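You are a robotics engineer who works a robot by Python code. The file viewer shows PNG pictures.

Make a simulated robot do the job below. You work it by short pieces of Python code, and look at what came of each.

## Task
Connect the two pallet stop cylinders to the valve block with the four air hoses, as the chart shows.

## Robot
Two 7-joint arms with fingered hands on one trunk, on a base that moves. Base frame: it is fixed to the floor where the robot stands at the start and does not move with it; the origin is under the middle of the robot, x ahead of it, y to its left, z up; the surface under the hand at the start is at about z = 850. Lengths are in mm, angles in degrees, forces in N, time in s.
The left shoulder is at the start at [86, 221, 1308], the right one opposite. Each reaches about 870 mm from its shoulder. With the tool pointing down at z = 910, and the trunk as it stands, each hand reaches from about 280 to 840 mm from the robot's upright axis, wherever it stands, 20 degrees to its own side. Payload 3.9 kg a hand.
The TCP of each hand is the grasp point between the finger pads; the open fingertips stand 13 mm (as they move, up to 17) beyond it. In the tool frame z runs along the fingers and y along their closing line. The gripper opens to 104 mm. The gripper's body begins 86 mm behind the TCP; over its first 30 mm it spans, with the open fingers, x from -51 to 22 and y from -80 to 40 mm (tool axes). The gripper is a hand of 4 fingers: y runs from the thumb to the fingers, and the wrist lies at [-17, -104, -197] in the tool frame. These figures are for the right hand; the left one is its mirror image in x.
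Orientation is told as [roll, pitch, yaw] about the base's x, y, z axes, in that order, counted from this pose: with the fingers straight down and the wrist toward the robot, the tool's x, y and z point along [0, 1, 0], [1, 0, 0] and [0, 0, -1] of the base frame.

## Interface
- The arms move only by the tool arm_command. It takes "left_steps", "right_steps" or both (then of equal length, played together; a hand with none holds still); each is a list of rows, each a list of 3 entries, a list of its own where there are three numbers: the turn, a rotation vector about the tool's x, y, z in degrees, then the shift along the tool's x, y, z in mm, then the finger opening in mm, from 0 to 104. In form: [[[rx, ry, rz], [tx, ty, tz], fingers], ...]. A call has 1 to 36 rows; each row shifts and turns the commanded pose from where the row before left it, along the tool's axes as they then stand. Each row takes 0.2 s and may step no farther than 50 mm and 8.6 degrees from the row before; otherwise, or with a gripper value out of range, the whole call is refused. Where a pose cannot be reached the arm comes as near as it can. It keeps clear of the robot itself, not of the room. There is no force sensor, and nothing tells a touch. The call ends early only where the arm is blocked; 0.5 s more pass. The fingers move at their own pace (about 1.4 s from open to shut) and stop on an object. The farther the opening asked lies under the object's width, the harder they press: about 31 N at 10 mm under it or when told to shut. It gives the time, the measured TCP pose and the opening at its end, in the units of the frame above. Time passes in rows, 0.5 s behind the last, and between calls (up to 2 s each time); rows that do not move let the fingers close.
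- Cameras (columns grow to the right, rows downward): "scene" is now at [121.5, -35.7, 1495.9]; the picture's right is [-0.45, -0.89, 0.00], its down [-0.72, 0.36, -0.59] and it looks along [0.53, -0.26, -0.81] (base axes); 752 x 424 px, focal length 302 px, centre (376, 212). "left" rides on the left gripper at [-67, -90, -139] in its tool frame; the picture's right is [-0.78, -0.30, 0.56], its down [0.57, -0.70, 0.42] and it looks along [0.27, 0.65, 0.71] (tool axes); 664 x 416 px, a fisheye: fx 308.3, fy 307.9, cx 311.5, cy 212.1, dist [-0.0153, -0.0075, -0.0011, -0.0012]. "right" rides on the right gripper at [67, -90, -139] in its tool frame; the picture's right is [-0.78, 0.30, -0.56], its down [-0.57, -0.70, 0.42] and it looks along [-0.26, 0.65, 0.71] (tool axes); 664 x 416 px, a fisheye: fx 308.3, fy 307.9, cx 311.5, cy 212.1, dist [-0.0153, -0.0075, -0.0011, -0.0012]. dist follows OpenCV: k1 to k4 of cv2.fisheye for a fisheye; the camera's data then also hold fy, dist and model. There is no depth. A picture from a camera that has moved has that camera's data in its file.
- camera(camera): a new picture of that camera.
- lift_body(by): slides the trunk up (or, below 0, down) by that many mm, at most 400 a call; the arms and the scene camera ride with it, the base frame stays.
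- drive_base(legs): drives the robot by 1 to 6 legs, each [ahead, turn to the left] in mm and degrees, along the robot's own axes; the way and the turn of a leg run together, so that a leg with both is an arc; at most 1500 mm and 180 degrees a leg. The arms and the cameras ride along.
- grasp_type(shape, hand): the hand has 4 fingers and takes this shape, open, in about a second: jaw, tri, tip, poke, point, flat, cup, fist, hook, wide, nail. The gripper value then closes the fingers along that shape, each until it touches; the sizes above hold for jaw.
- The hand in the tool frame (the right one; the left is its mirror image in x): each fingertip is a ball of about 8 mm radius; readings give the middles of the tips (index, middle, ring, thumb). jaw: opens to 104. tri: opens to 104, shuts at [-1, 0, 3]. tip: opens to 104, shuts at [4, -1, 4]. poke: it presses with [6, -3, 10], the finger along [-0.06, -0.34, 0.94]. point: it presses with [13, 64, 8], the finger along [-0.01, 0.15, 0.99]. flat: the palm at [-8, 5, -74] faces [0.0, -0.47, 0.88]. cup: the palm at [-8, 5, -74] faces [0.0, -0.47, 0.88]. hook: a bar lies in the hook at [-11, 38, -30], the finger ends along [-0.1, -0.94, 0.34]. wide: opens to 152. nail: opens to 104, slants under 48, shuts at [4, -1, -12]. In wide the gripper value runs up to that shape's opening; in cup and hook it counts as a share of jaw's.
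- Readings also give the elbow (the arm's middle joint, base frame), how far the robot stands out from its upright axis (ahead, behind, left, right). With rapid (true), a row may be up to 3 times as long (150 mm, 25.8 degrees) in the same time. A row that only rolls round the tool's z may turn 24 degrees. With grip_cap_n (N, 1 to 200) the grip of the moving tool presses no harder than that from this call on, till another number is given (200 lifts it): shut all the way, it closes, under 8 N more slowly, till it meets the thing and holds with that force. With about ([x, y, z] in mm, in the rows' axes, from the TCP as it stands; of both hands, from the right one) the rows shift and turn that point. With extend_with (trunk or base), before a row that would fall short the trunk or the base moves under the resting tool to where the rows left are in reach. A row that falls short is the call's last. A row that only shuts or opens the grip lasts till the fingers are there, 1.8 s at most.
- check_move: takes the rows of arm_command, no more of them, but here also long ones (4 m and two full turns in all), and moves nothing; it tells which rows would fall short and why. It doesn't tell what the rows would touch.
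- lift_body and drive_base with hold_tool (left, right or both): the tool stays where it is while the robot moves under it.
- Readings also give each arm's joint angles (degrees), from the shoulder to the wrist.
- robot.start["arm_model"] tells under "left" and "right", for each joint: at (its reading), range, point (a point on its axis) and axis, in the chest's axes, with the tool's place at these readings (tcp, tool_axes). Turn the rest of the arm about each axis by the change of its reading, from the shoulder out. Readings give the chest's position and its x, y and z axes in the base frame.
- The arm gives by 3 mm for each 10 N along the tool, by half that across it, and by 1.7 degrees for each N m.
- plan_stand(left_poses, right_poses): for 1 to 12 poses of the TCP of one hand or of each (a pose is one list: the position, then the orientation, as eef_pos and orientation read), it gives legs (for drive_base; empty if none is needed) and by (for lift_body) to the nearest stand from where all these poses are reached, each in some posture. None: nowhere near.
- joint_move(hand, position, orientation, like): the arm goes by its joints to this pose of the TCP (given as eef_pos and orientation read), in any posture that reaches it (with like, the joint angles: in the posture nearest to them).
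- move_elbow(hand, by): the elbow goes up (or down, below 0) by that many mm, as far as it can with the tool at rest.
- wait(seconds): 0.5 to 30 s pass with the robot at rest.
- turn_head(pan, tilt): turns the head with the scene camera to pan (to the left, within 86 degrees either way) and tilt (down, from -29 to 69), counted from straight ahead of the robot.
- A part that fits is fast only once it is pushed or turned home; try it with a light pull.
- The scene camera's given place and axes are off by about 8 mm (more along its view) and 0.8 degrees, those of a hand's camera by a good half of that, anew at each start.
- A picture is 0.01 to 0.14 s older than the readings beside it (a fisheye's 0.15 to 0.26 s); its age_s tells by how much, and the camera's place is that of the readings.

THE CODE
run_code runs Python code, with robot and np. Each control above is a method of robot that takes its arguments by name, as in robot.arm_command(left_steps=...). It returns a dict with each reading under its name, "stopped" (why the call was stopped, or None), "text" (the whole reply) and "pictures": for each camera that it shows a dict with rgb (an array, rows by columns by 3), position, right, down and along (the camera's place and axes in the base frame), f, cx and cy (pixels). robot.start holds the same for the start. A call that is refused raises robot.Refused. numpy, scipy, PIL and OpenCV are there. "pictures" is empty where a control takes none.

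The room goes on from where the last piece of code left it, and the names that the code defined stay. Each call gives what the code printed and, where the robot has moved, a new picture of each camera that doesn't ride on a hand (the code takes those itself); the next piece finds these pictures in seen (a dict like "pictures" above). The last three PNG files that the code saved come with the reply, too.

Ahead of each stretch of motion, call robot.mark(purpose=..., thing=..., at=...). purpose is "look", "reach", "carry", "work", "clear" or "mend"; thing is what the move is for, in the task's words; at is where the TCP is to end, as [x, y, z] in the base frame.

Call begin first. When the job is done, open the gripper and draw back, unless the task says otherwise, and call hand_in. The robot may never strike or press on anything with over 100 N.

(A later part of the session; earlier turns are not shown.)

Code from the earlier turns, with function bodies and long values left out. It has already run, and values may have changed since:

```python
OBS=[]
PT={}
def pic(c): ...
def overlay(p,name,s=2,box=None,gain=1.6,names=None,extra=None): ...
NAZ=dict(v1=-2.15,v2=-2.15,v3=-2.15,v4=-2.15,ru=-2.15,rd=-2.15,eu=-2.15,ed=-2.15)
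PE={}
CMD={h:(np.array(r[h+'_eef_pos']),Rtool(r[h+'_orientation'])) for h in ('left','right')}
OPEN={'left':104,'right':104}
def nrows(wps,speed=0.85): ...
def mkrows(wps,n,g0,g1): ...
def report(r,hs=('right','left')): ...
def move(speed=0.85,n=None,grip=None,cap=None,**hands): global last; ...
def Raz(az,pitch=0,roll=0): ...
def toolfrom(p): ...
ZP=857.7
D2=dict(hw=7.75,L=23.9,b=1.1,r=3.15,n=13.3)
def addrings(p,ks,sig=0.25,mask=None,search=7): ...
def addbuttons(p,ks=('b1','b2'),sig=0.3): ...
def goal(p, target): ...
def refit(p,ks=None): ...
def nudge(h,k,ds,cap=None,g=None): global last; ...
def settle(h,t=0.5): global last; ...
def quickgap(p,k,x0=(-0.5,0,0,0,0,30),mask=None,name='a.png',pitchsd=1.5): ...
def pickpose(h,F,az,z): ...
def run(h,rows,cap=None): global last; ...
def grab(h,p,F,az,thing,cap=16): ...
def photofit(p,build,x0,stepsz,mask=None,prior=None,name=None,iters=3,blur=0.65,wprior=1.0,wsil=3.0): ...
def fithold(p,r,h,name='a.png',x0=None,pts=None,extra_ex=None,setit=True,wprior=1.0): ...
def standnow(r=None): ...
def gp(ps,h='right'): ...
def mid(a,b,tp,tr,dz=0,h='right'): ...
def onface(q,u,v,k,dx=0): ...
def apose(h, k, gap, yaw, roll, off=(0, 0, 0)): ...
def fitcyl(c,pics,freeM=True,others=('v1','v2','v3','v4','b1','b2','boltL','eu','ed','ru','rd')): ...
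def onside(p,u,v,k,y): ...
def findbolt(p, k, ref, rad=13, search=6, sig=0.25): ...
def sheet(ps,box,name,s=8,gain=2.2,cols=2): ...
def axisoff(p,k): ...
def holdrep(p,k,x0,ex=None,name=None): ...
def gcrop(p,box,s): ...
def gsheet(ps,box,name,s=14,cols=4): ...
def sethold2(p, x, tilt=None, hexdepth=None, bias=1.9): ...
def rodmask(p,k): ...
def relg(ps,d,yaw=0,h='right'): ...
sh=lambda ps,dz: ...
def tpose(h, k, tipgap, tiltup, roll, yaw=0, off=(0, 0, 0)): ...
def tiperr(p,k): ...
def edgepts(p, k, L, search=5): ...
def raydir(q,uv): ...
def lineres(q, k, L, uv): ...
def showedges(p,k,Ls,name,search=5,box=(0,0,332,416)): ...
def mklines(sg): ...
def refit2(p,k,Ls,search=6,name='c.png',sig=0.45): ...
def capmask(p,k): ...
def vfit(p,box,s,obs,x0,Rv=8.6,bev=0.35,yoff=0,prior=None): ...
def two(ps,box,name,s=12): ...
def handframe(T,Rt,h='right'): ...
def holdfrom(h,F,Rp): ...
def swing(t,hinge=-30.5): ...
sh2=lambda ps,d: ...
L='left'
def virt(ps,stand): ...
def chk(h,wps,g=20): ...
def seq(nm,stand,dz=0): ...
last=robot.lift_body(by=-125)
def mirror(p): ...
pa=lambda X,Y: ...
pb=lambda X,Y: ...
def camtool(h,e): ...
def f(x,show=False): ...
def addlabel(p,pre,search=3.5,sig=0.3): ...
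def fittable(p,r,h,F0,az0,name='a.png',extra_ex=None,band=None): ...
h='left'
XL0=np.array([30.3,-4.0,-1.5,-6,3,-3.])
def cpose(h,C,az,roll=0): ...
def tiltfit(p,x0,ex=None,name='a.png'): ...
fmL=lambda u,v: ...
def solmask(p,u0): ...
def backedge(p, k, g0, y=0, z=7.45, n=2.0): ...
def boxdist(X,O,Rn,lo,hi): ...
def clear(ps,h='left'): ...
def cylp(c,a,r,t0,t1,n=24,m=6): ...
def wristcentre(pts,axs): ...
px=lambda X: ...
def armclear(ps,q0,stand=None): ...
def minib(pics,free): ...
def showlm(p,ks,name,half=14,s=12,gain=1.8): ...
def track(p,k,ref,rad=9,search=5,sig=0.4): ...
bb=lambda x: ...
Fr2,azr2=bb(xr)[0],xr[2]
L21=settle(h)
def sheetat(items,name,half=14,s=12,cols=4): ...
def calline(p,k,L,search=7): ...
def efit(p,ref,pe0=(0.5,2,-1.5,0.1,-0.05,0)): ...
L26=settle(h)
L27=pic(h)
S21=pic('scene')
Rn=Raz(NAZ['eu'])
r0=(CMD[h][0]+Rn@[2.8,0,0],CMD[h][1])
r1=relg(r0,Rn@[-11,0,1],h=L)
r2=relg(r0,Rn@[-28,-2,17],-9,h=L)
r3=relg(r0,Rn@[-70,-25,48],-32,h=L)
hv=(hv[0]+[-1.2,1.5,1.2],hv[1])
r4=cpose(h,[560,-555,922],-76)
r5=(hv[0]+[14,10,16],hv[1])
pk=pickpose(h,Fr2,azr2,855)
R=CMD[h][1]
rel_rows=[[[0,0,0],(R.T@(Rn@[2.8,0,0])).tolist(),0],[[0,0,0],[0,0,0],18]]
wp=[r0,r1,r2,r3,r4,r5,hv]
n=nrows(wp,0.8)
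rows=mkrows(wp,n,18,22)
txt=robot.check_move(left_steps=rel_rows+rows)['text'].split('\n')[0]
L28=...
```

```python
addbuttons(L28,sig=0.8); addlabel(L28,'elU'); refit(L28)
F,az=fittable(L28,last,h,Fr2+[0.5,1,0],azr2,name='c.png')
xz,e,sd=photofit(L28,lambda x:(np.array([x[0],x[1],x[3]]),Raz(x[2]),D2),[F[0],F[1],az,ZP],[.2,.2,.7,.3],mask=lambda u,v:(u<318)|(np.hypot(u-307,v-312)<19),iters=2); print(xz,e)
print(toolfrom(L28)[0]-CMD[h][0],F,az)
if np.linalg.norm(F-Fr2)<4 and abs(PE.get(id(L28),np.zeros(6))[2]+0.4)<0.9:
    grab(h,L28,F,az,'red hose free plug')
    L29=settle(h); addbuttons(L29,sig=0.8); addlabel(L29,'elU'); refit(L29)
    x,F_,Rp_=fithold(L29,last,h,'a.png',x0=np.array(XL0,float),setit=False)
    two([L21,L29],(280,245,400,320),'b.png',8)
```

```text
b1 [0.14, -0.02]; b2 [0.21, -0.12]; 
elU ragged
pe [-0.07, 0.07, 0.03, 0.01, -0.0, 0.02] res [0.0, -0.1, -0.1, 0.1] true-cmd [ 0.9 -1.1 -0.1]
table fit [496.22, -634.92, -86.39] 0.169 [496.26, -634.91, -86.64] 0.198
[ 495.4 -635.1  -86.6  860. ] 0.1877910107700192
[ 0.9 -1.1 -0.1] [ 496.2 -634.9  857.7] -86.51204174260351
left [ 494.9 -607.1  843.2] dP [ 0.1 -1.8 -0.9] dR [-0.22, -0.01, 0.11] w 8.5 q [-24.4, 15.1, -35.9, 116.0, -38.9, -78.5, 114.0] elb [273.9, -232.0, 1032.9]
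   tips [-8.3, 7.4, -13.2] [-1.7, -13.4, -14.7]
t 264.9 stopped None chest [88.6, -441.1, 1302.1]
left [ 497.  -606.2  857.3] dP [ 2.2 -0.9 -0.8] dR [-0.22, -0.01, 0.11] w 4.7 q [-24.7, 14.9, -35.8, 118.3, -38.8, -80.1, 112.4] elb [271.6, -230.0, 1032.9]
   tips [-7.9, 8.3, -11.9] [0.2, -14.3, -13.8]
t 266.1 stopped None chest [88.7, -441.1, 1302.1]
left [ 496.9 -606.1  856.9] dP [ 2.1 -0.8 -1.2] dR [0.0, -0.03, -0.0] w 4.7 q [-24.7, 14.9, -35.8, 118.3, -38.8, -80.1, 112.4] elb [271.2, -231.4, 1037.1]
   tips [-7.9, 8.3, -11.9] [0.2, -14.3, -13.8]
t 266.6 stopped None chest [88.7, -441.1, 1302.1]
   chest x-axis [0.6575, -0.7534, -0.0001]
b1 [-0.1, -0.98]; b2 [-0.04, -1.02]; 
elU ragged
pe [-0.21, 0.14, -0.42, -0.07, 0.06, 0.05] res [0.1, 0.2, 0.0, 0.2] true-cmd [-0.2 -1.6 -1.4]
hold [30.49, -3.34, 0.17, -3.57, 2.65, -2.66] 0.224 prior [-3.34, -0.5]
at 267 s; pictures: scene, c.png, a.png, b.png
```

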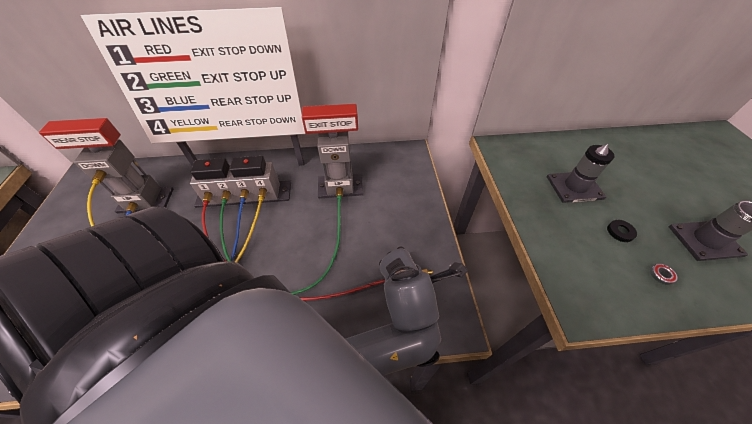

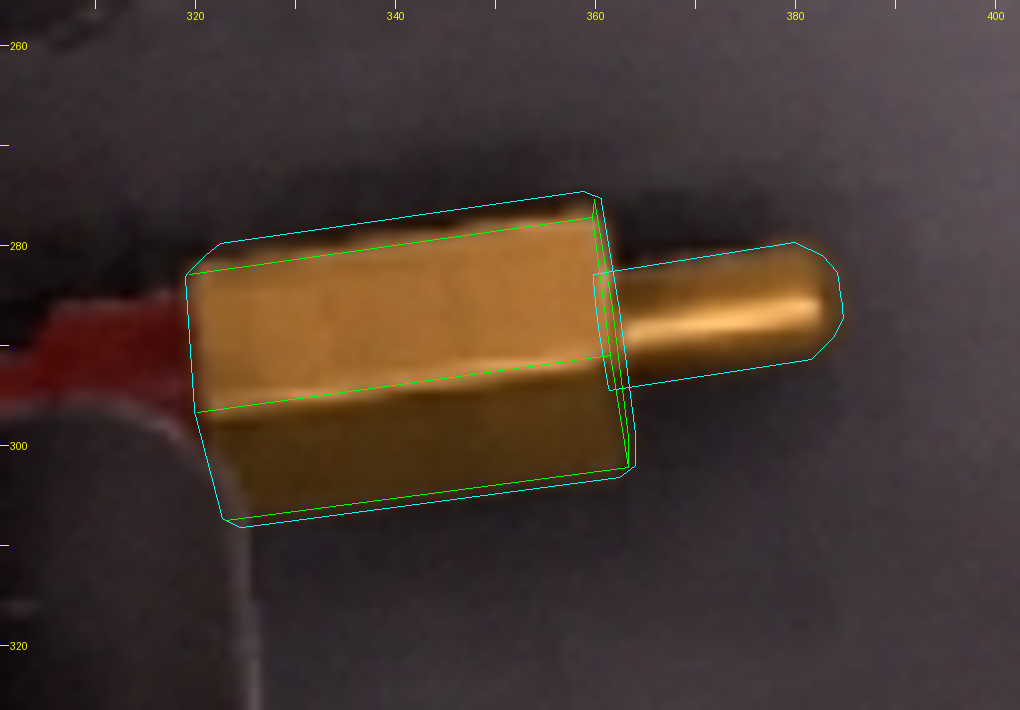

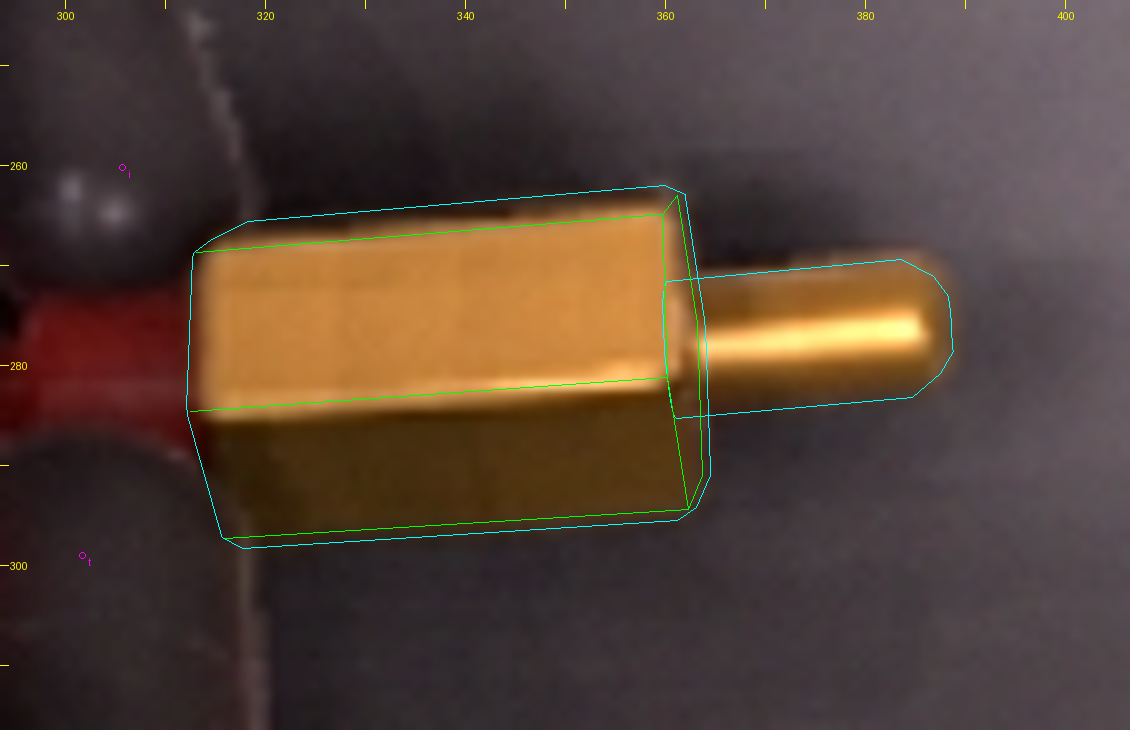

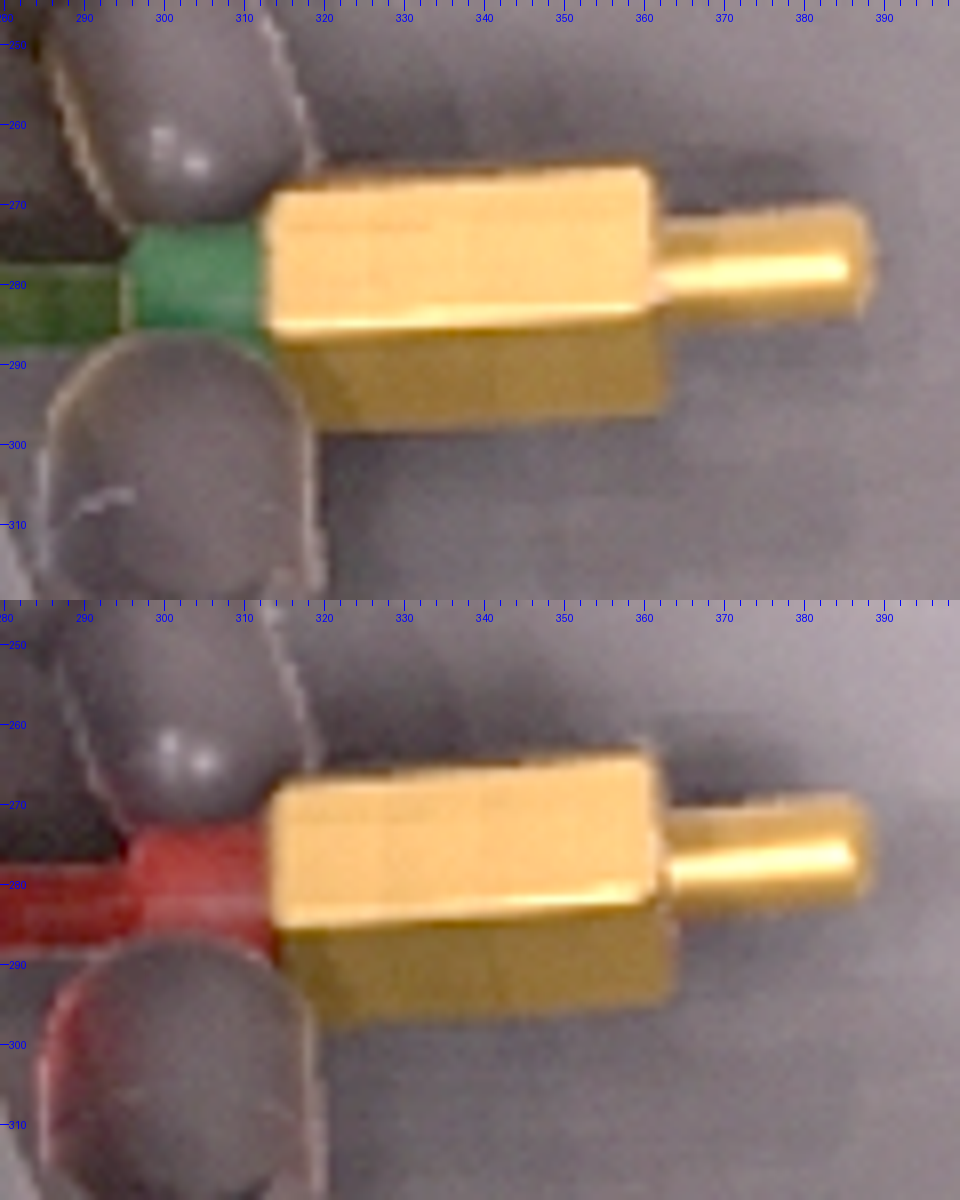

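```python
XR=x
sethold2(L29,x,hexdepth=-1.3+17.5*np.sin(np.radians(4.0)))
ROLL=26
def route(roll,pitch_end=0):
    w1=cpose(h,[555,-600,884],-70,2); w2=cpose(h,[635,-570,895],-54,8); w3=cpose(h,[678,-520,935],-40,16); w4=cpose(h,[684,-470,978],-25,roll-2); ap=apose(h,'ed',45,-16,roll)
    return [goal(L29,w) for w in (w1,w2,w3,w4,ap)]
W_=route(ROLL)
for w in W_: print(np.round(gp(w,h)),clear(w)[0],armclear(w,[0,7,0,92,-36,-112,140])[1:3])
for tl in [0,-6,-12,-18]:
    fin=[goal(L29,tpose(h,'ed',g,tl,ROLL)) for g in (3.5,-24)]
    wp=[CMD[h]]+W_; rows=mkrows(wp,20,0,0)+mkrows([W_[-1],mid(W_[-1],fin[0],.6,.65,h=h),fin[0]],7,0,0)+mkrows(fin,6,0,0)
    print(tl,robot.check_move(left_steps=rows)['text'].split('\n')[0][:300],clear(fin[1])[0])
```

```text
e [0.0, -0.34, 0.94] fit tilt 3.7 hexdepth 0.52 -> [30.43, -3.14, -0.4] yaw -3.6 pitch 2.7
[ 556. -596.  887.] {'wrist': 337, 'mid': 294, 'cam': 298, 'back': 215, 'knuckle': 183, 'thumb': 275} ([-13.0, 12.0, -29.0, 113.0, -33.0, -97.0, 121.0], np.float64(0.0))
[ 635. -566.  898.] {'wrist': 277, 'mid': 230, 'cam': 220, 'back': 153, 'knuckle': 114, 'thumb': 194} ([-6.0, 10.0, -18.0, 104.0, -36.0, -102.0, 125.0], np.float64(0.0))
[ 678. -517.  939.] {'wrist': 239, 'mid': 188, 'cam': 160, 'back': 124, 'knuckle': 87, 'thumb': 132} ([-1.0, -0.0, -4.0, 99.0, -52.0, -103.0, 120.0], np.float64(0.0))
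[ 683. -467.  982.] {'wrist': 214, 'mid': 173, 'cam': 119, 'back': 131, 'knuckle': 97, 'thumb': 98} ([5.0, -11.0, 12.0, 97.0, -73.0, -104.0, 117.0], np.float64(0.0))
[ 685. -445.  999.] {'wrist': 196, 'mid': 163, 'cam': 96, 'back': 135, 'knuckle': 102, 'thumb': 84} ([9.0, -13.0, 18.0, 96.0, -78.0, -106.0, 117.0], np.float64(0.1))
0 every row is in reach {'wrist': 135, 'mid': 93, 'cam': 56, 'back': 81, 'knuckle': 56, 'thumb': 28}
-6 every row is in reach {'wrist': 129, 'mid': 84, 'cam': 56, 'back': 78, 'knuckle': 55, 'thumb': 28}
-12 every row is in reach {'wrist': 124, 'mid': 76, 'cam': 55, 'back': 68, 'knuckle': 54, 'thumb': 28}
-18 every row is in reach {'wrist': 122, 'mid': 70, 'cam': 56, 'back': 58, 'knuckle': 53, 'thumb': 25}
at 267 s; pictures: scene
```

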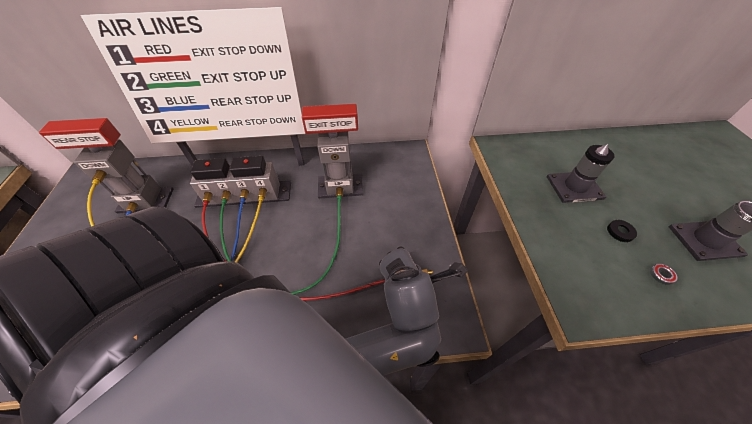

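```python
robot.mark(purpose='carry',thing='red hose plug to exit stop DOWN port',at=W_[-1][0].tolist())
move(left=W_,n=20)
L30=settle(h); addrings(L30,['ed'],search=8); refit(L30)
overlay(L30,'b.png',2,names=[k for k in PT if k[0]=='e']+['b1','b2'])
two([L29,L30],(285,245,395,305),'c.png',10)
```

```text
left [ 685.8 -441.5  986.4] dP [-0.7 -2.1 -0.8] dR [-0.23, -0.27, 0.13] w 4.8 q [5.8, -2.5, 7.8, 96.9, -66.6, -115.2, 119.9] elb [334.2, -396.2, 1017.8]
   tips [-8.1, 6.9, -11.9] [0.2, -14.3, -13.8]
t 271.0 stopped None chest [88.8, -441.2, 1302.3]
left [ 685.8 -441.4  986.1] dP [-0.7 -2.  -1.1] dR [-0.24, -0.18, 0.16] w 4.8 q [5.8, -2.4, 7.8, 96.9, -66.6, -115.2, 119.9] elb [334.2, -396.2, 1017.8]
   tips [-8.1, 6.9, -11.9] [0.2, -14.3, -13.8]
t 271.5 stopped None chest [88.8, -441.2, 1302.3]
   chest x-axis [0.6575, -0.7534, -0.0001]
ed [0.87, 3.22] 0.95 True; 
pe [0.08, 1.08, 1.07, 0.08, -0.03, 0.02] res [-0.0, -0.1] true-cmd [-0.1 -0.2  0.2]
at 272 s; pictures: scene, b.png, c.png
```

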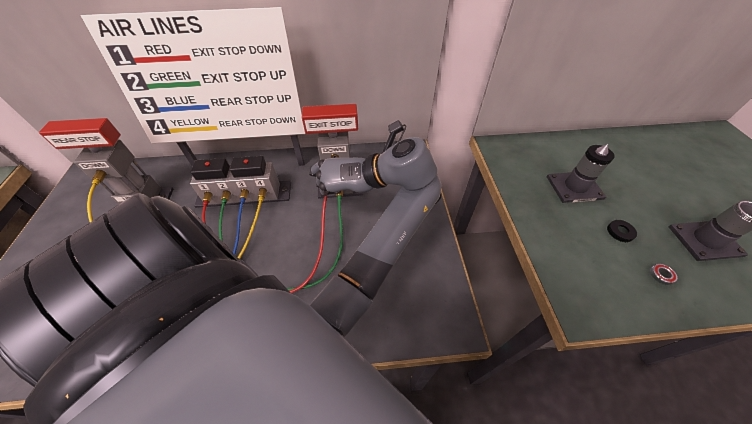

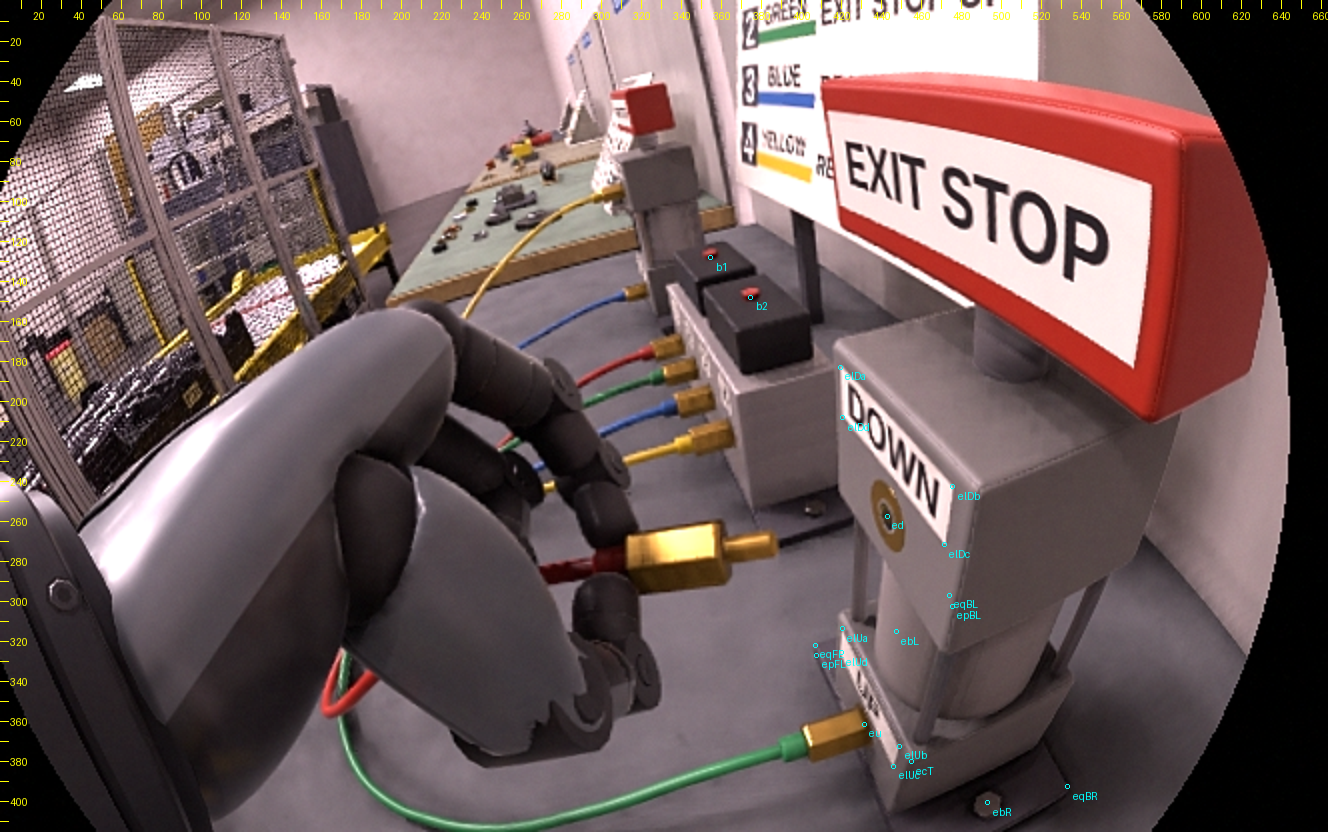

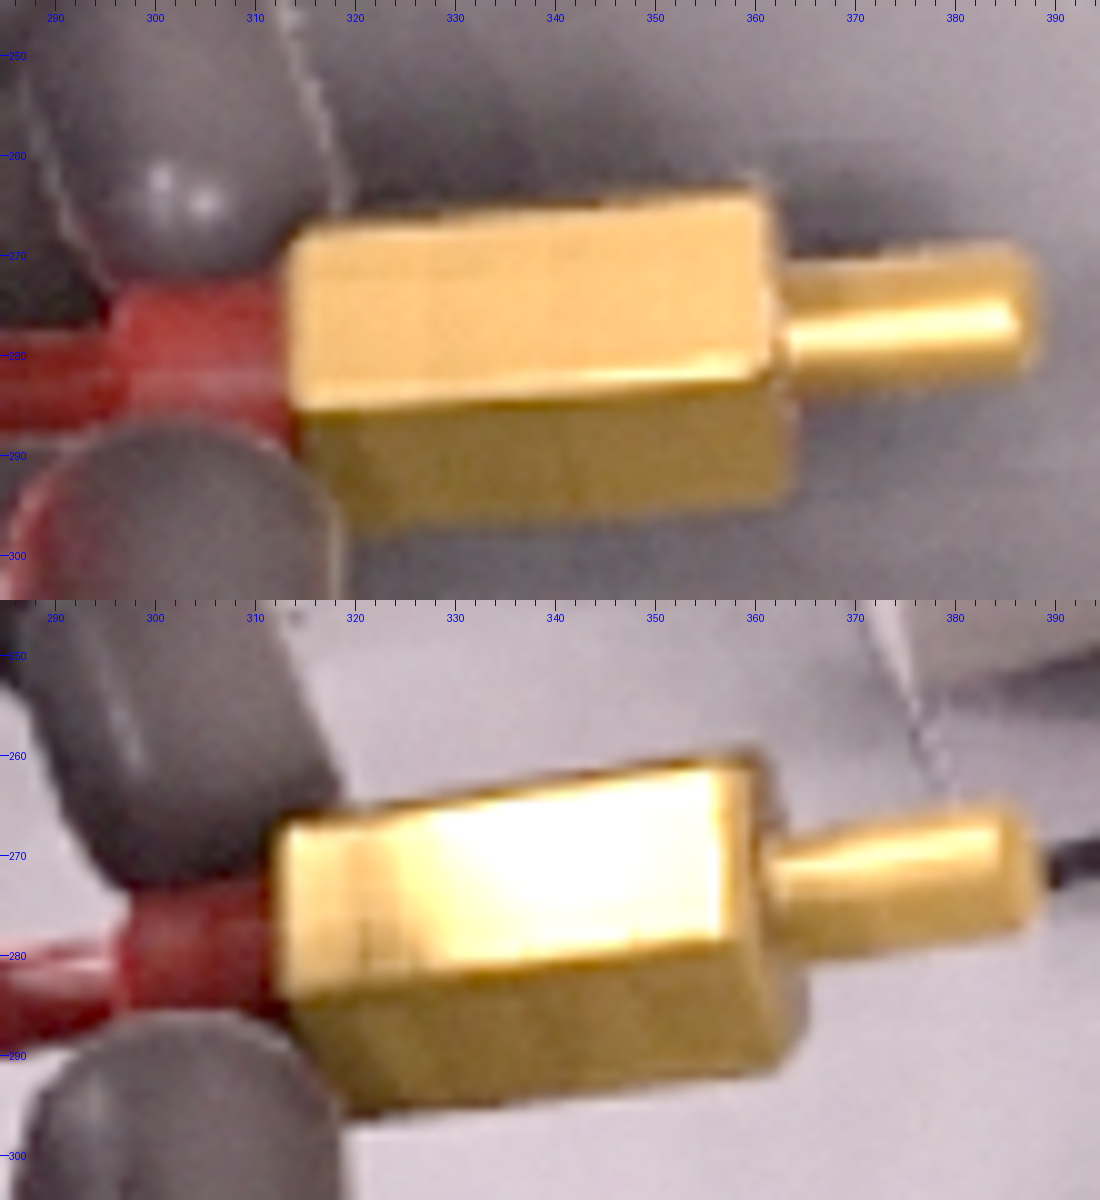

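```python
addbuttons(L30,sig=0.5); refit(L30); addlabel(L30,'elD'); 
showlm(L30,['ebR','elDa','elDb','elDc'],'b.png',gain=1.8)
x=holdrep(L30,'ed',XR+[0,0.5,2,1.5,5,-3],ex=lambda u,v:(u>389)|((u>366)&(v<263)),name='a.png')
LD=mklines(-1); showedges(L30,'ed',{k:LD[k] for k in ['E1','E2','E3']},'c.png',6,box=(380,0,664,416))
```

```text
b1 [-0.36, -2.13]; b2 [-0.31, -2.02]; 
pe [0.97, 2.85, 0.47, -0.27, 0.01, 0.09] res [0.0, -0.4, -0.0, 0.6, -0.0, 0.7] true-cmd [ 0.6  0.8 -1.2]
elDa [-0.1, -0.0] elDb [-0.1, 0.0] elDc [-0.1, -0.6] elDd [-0.3, -0.4] 
{'ebR': [493.2, 401.3], 'elDa': [419.6, 182.1], 'elDb': [476.3, 243.1], 'elDc': [472.1, 272.4]}
hold [30.43, -2.05, 1.66, -2.06, 8.28, -1.33] 0.435 prior [-2.2, -1.48]
   front [-44.22, 2.62, 2.8] tip [-31.56, -1.2, 4.19] collar [-71.83, 10.97, -0.25] yaw -16.8 pitch 6.0 | axis ([2.21, -10.9, 2.54], 'yaw 10.5 pitch -4.4')
E1 [1.0, 1.0, 1.2, 1.1, 1.0, 1.0, 1.0, 1.1, 1.0, 1.0]
E2 [0.7, 0.5, 0.6, 0.8, 0.7, 2.6, -0.1, 5.1, 0.1, 0.1, 0.6, 0.4, -0.5, 0.8]
E3 [1.2, 0.5, 0.6, 0.8, 0.5, 0.5, 0.5, 0.5, 0.6, 0.7]
at 272 s; pictures: b.png, a.png, c.png
```

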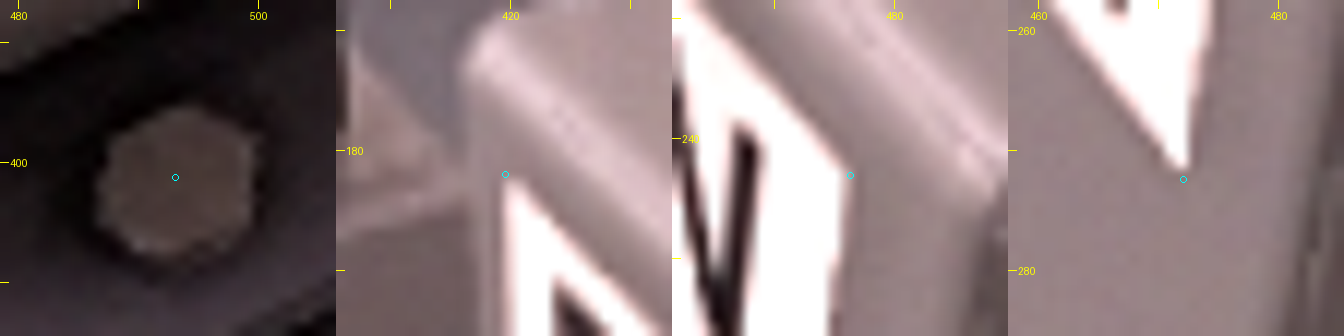

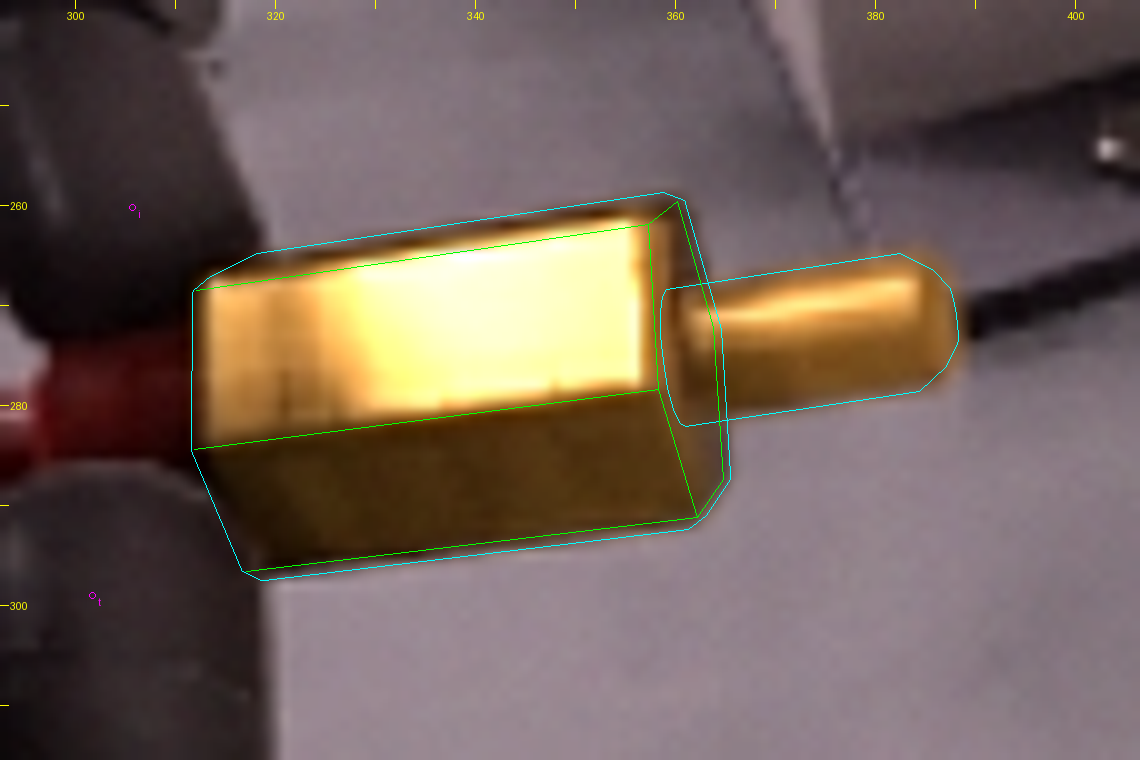

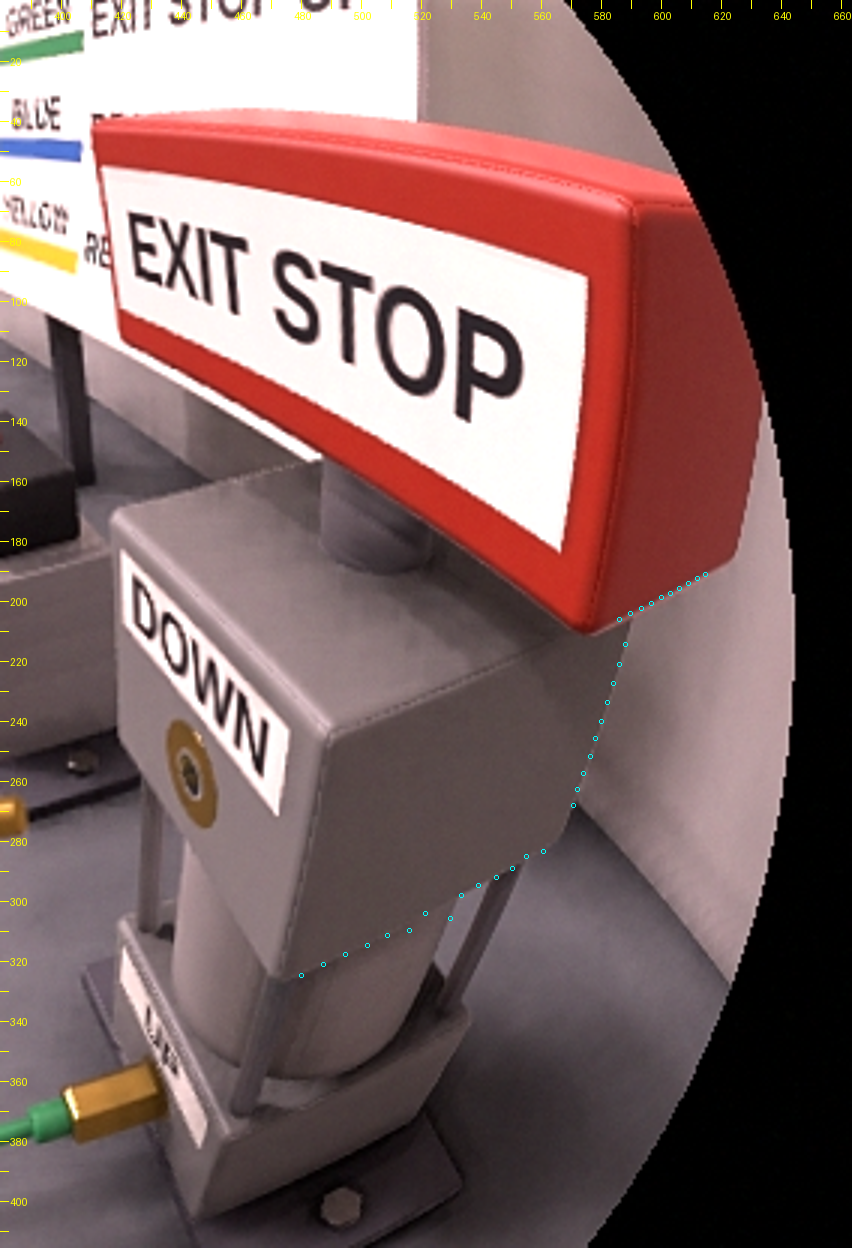

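```python
OBS.append((L30,'ebR',493.3,401.6,0.4)); refit(L30)
LD2={k:calline(L30,'ed',LD[k],4) for k in ['E1','E2','E3']}; print({k:round(float(v['r']),2) for k,v in LD2.items()})
XR=x
sethold2(L30,XR,hexdepth=-1.3+17.5*np.sin(np.radians(8.5))); tiperr(L30,'ed')
pr=goal(L30,tpose(h,'ed',3.5,0.0,ROLL,0,off=(0,0.3,-0.4))); m_=mid(CMD[h],pr,.6,.65,h=h)
print(clear(pr),clear((pr[0]+[22,0,0],pr[1])))
rows=mkrows([CMD[h],m_,pr],7,0,0)+mkrows([pr,(pr[0]+[27,-5,0],pr[1])],6,0,0)
txt=robot.check_move(left_steps=rows)['text'].split('\n')[0]; print(txt)
if 'every row' in txt:
    robot.mark(purpose='carry',thing='red hose plug to exit stop DOWN port',at=pr[0].tolist())
    move(left=[m_,pr],n=7)
    L31=settle(h); PE[id(L31)]=PE[id(L30)].copy(); addbuttons(L31,sig=0.5); refit2(L31,'ed',LD2,search=12,name=None)
    overlay(L31,'b.png',2,names=['eu','ed','ebR','b1','b2','ecT'])
    showedges(L31,'ed',LD2,'a.png',5,box=(280,0,664,416))
    two([L30,L31],(285,245,395,305),'c.png',10)
```

```text
pe [1.14, 2.83, 0.19, -0.22, 0.02, 0.1] res [-0.4, -0.8, -0.0, 0.7, -0.1, 0.7, -0.2, -0.5, -0.0, -0.9, 0.1, 1.5, 0.7, 1.0, -0.2, -0.5] true-cmd [ 0.7  0.9 -1.3]
{'E1': 3.04, 'E2': 2.81, 'E3': 2.8}
e [0.0, -0.34, 0.94] fit tilt 8.5 hexdepth 0.49 -> [30.52, -2.32, 2.41] yaw -2.1 pitch 8.3
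tip end [-31.32, -0.8, 4.23] collar [-71.7, 10.5, 0.1] yaw -16.8 pitch 6.0
({'wrist': 145, 'mid': 109, 'cam': 58, 'back': 101, 'knuckle': 79, 'thumb': 44}, array([ 680., -631., 1115.])) ({'wrist': 132, 'mid': 91, 'cam': 57, 'back': 82, 'knuckle': 58, 'thumb': 30}, array([ 702., -631., 1115.]))
every row is in reach
left [ 709.1 -451.5  986.7] dP [ 0.2 -0.7 -0.3] dR [-0.21, -0.0, -0.29] w 4.7 q [29.1, -11.0, 35.9, 77.0, -83.1, -115.0, 121.0] elb [370.1, -502.5, 1060.1]
   tips [-8.1, 6.9, -11.9] [0.2, -14.3, -13.8]
t 273.4 stopped None chest [88.4, -440.4, 1300.4]
left [ 709.2 -451.6  986.2] dP [ 0.3 -0.8 -0.8] dR [-0.27, -0.12, 0.18] w 4.7 q [29.4, -10.9, 36.1, 76.6, -83.0, -115.4, 121.5] elb [370.0, -502.7, 1058.8]
   tips [-8.1, 6.9, -11.9] [0.2, -14.3, -13.8]
t 273.9 stopped None chest [88.6, -440.4, 1300.4]
   chest x-axis [0.6575, -0.7534, -0.0003]
b1 [11.35, -2.61]; b2 [10.12, -2.09]; 
pe [4.7, 1.2, 1.44, -0.29, 0.29, 2.62] true-cmd [-1.7 -4.2  1.1] lm [-1.4, 1.0, -0.7, 0.6]
E1 [0.7, 0.2, -0.1, -0.5, 1.0, 0.5, -1.1, 0.4, -0.2, -1.8]
E2 [2.1, 2.9, 1.8, 2.0, 0.9, 0.8, -0.2, -0.1, -0.4, -0.8, 0.0, -1.0, -0.9, -1.6]
E3 [-0.1, -0.2, -0.2, -0.2, -0.3, -0.6, 0.7, 0.6, -0.5, -0.3]
at 274 s; pictures: scene, b.png, a.png, c.png
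```

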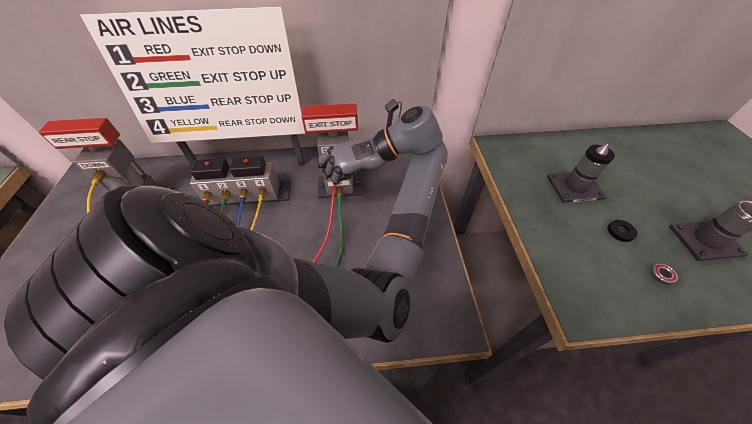

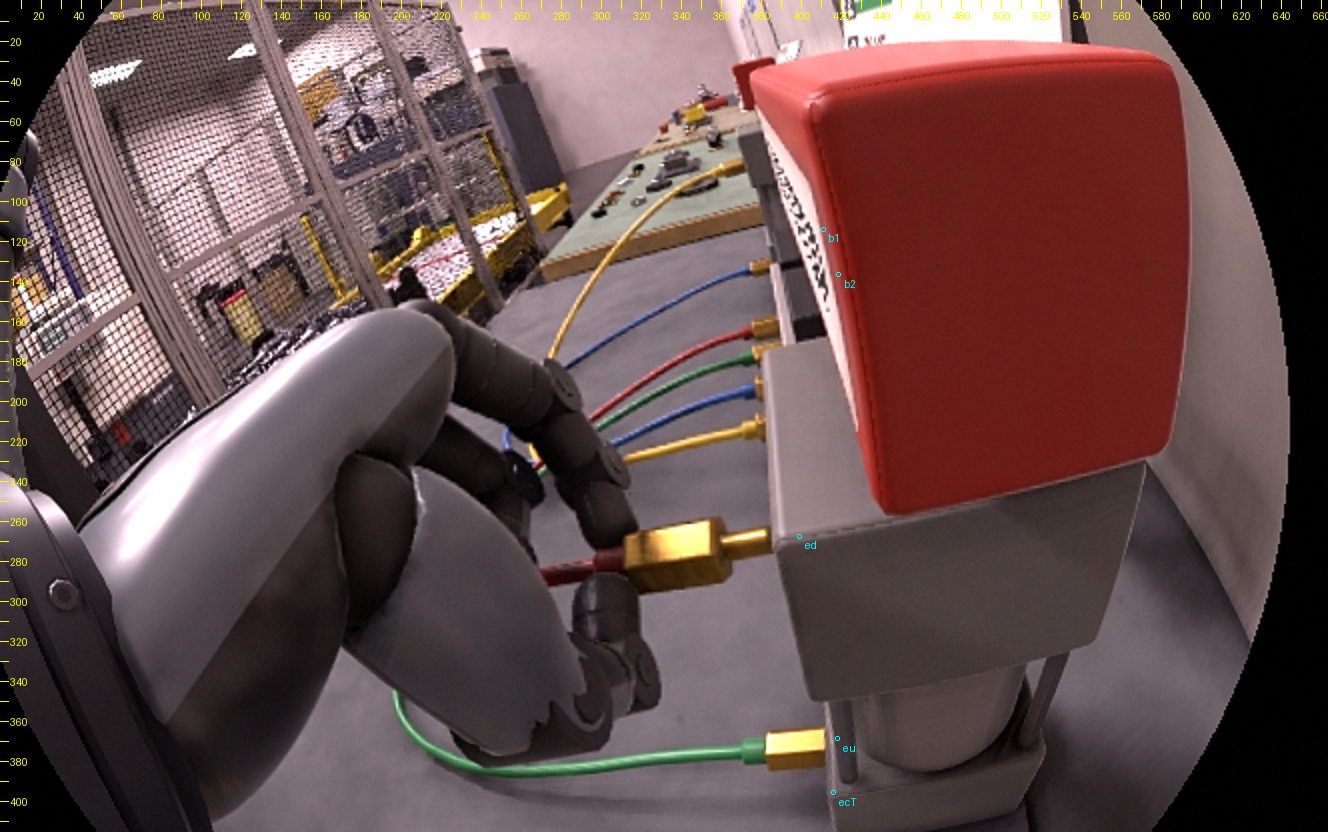

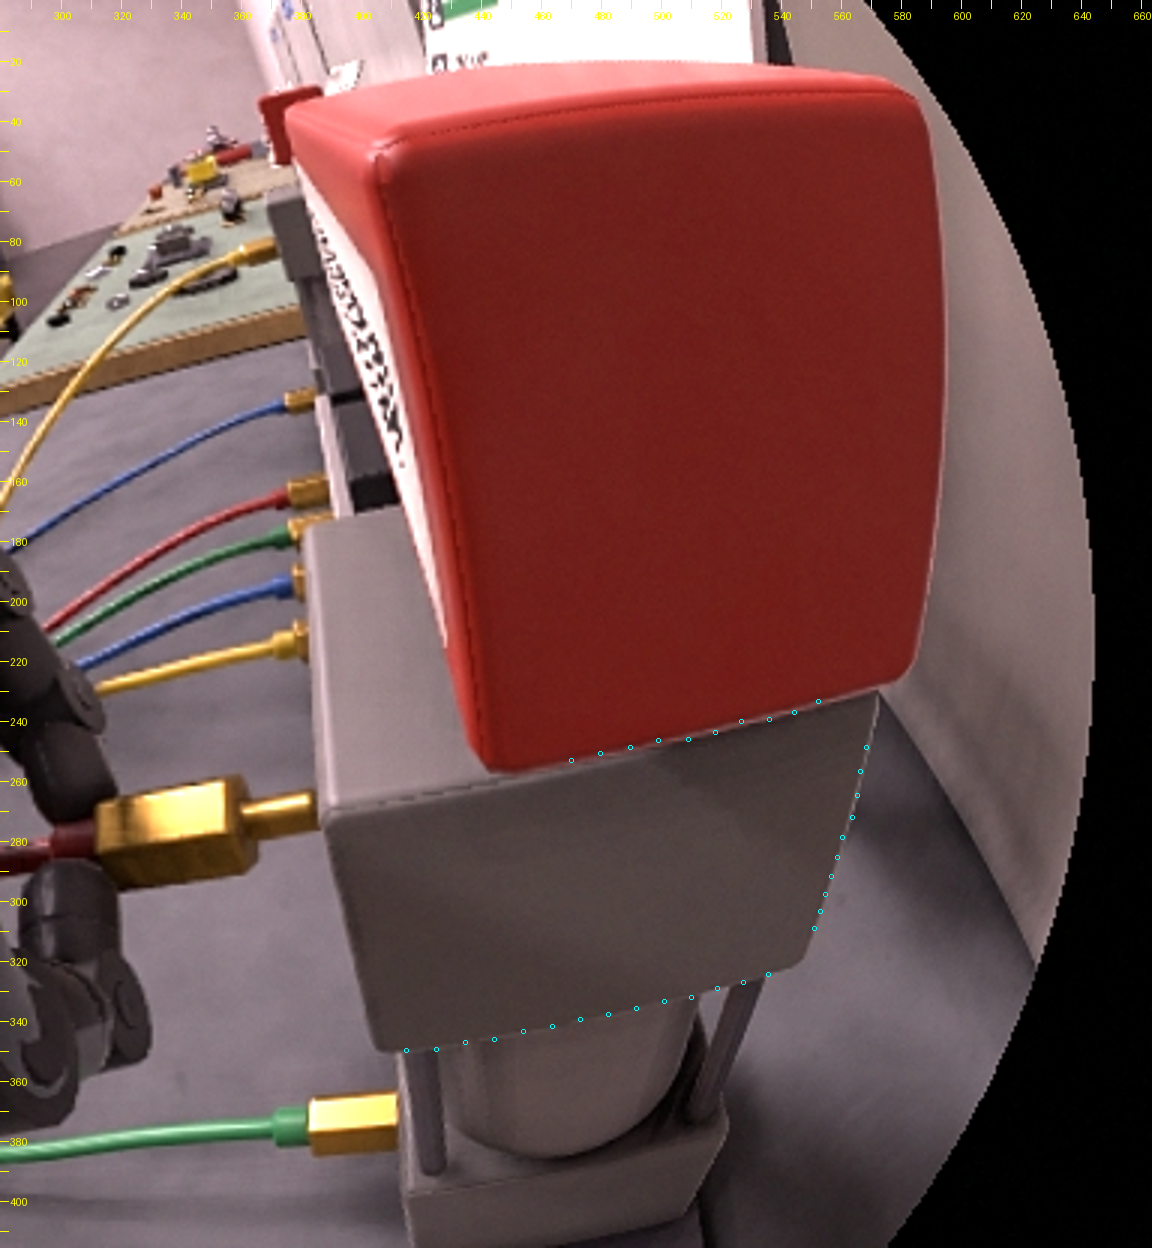

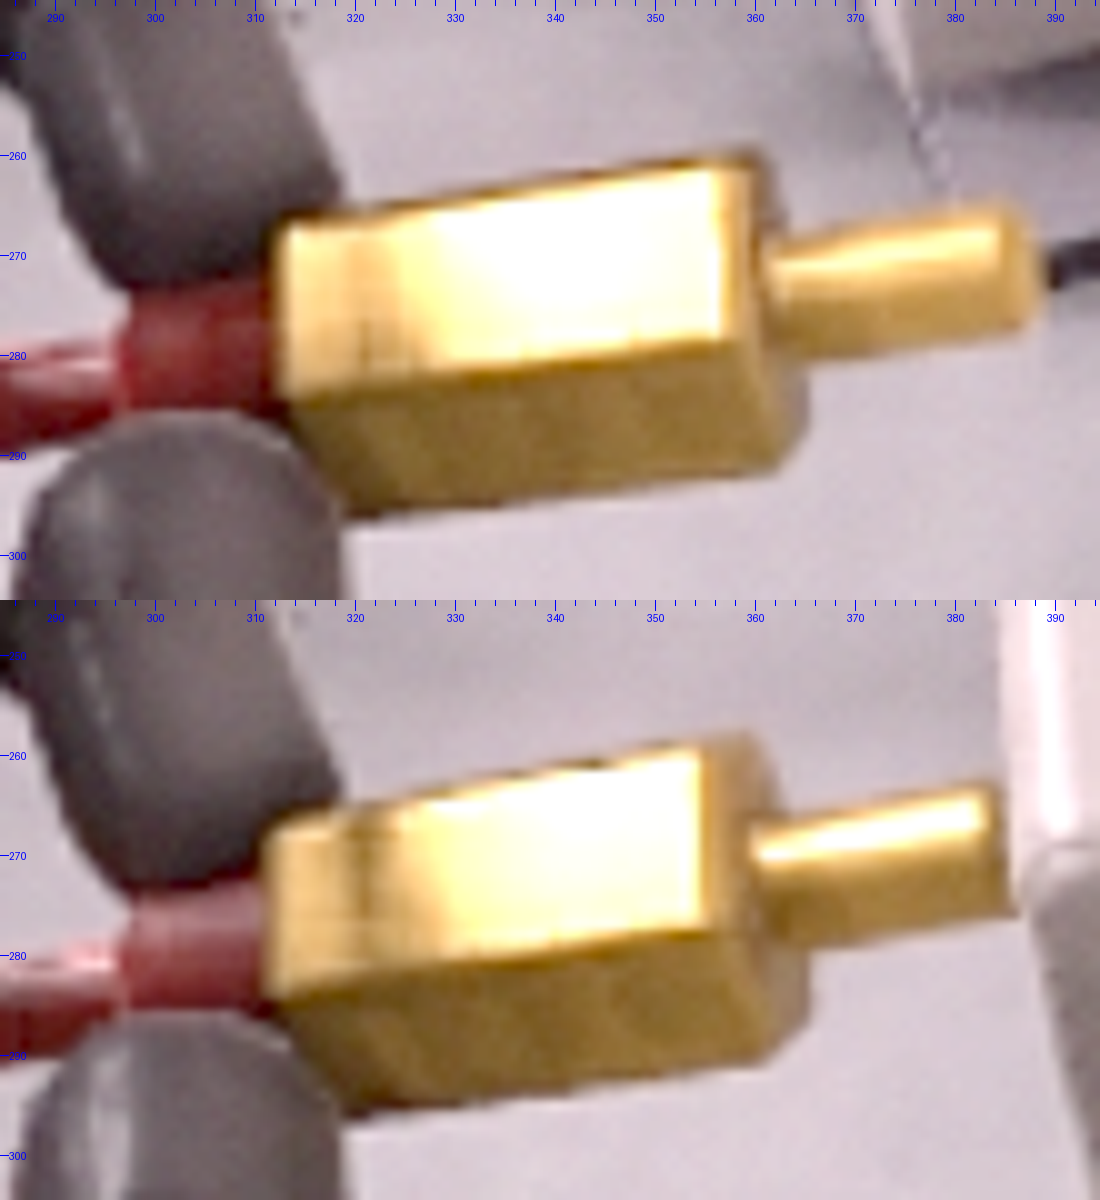

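```python
OBS[:]=[o for o in OBS if not(o[0] is L31)]
PE[id(L31)]=PE[id(L30)].copy(); refit2(L31,'ed',LD2,search=10,name=None); showedges(L31,'ed',LD2,'b.png',4,box=(280,0,664,416))
xg=quickgap(L31,'eu',(-0.3,0,0,0,0,10),name=None); xg=quickgap(L30,'eu',(-0.3,0,0,0,0,10),name=None)
for x0 in [XR+[0,0,2,0,4,0],XR+[-0.3,0,3.5,0,7,0]]:
    x=holdrep(L31,'ed',x0,ex=lambda u,v:u>383,name='a.png')
    sethold2(L31,x,bias=0); tiperr(L31,'ed')
```

```text
pe [-0.66, 1.24, 1.81, -0.01, -0.07, 0.17] true-cmd [-1.3 -1.1  1.7] lm []
E1 [-0.6, -0.7, -0.8, 1.0, 0.8, -0.7, 1.1, 0.7, -0.7, 0.8]
E2 [-0.1, -0.1, -0.6, -0.1, -0.1, 0.3, -0.4, -0.1, -0.3, -0.2, 0.1, 0.2, 0.8, 0.2]
E3 [0.1, 0.0, -0.1, -0.0, -0.3, -0.2, 0.7, -0.2, -0.1, -0.2]
eu gap/y/z/yaw/pitch/roll [-2.58, -0.41, -0.11, -0.9, 0.18, 10.27] 0.21
eu gap/y/z/yaw/pitch/roll [-0.11, -0.2, -0.04, -1.27, 0.83, 2.6] 0.207
hold [30.15, -2.03, 3.84, -2.22, 13.15, -1.05] 0.457 prior [-1.95, -1.7]
   front [-18.85, -2.13, 3.96] tip [-5.59, -2.66, 4.92] collar [-47.75, -0.98, 1.85] yaw -2.3 pitch 4.2 | axis ([0.72, -0.84, -5.05], 'yaw -2.0 pitch 8.4')
e [0.0, -0.34, 0.94] fit tilt 13.1 hexdepth 1.58 -> [30.15, -2.03, 3.84] yaw -2.2 pitch 13.1
tip end [-5.58, -2.53, 4.7] collar [-47.7, -1.0, 1.9] yaw -2.3 pitch 4.2
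hold [30.16, -2.04, 3.88, -2.2, 13.14, -1.15] 0.441 prior [-1.99, -1.67]
   front [-18.83, -2.15, 3.99] tip [-5.58, -2.67, 4.95] collar [-47.74, -1.01, 1.88] yaw -2.3 pitch 4.2 | axis ([0.72, -0.84, -5.05], 'yaw -2.0 pitch 8.4')
e [0.0, -0.34, 0.94] fit tilt 13.1 hexdepth 1.62 -> [30.16, -2.04, 3.88] yaw -2.2 pitch 13.1
tip end [-5.57, -2.55, 4.72] collar [-47.7, -1.0, 1.9] yaw -2.3 pitch 4.2
at 274 s; pictures: b.png, a.png
```

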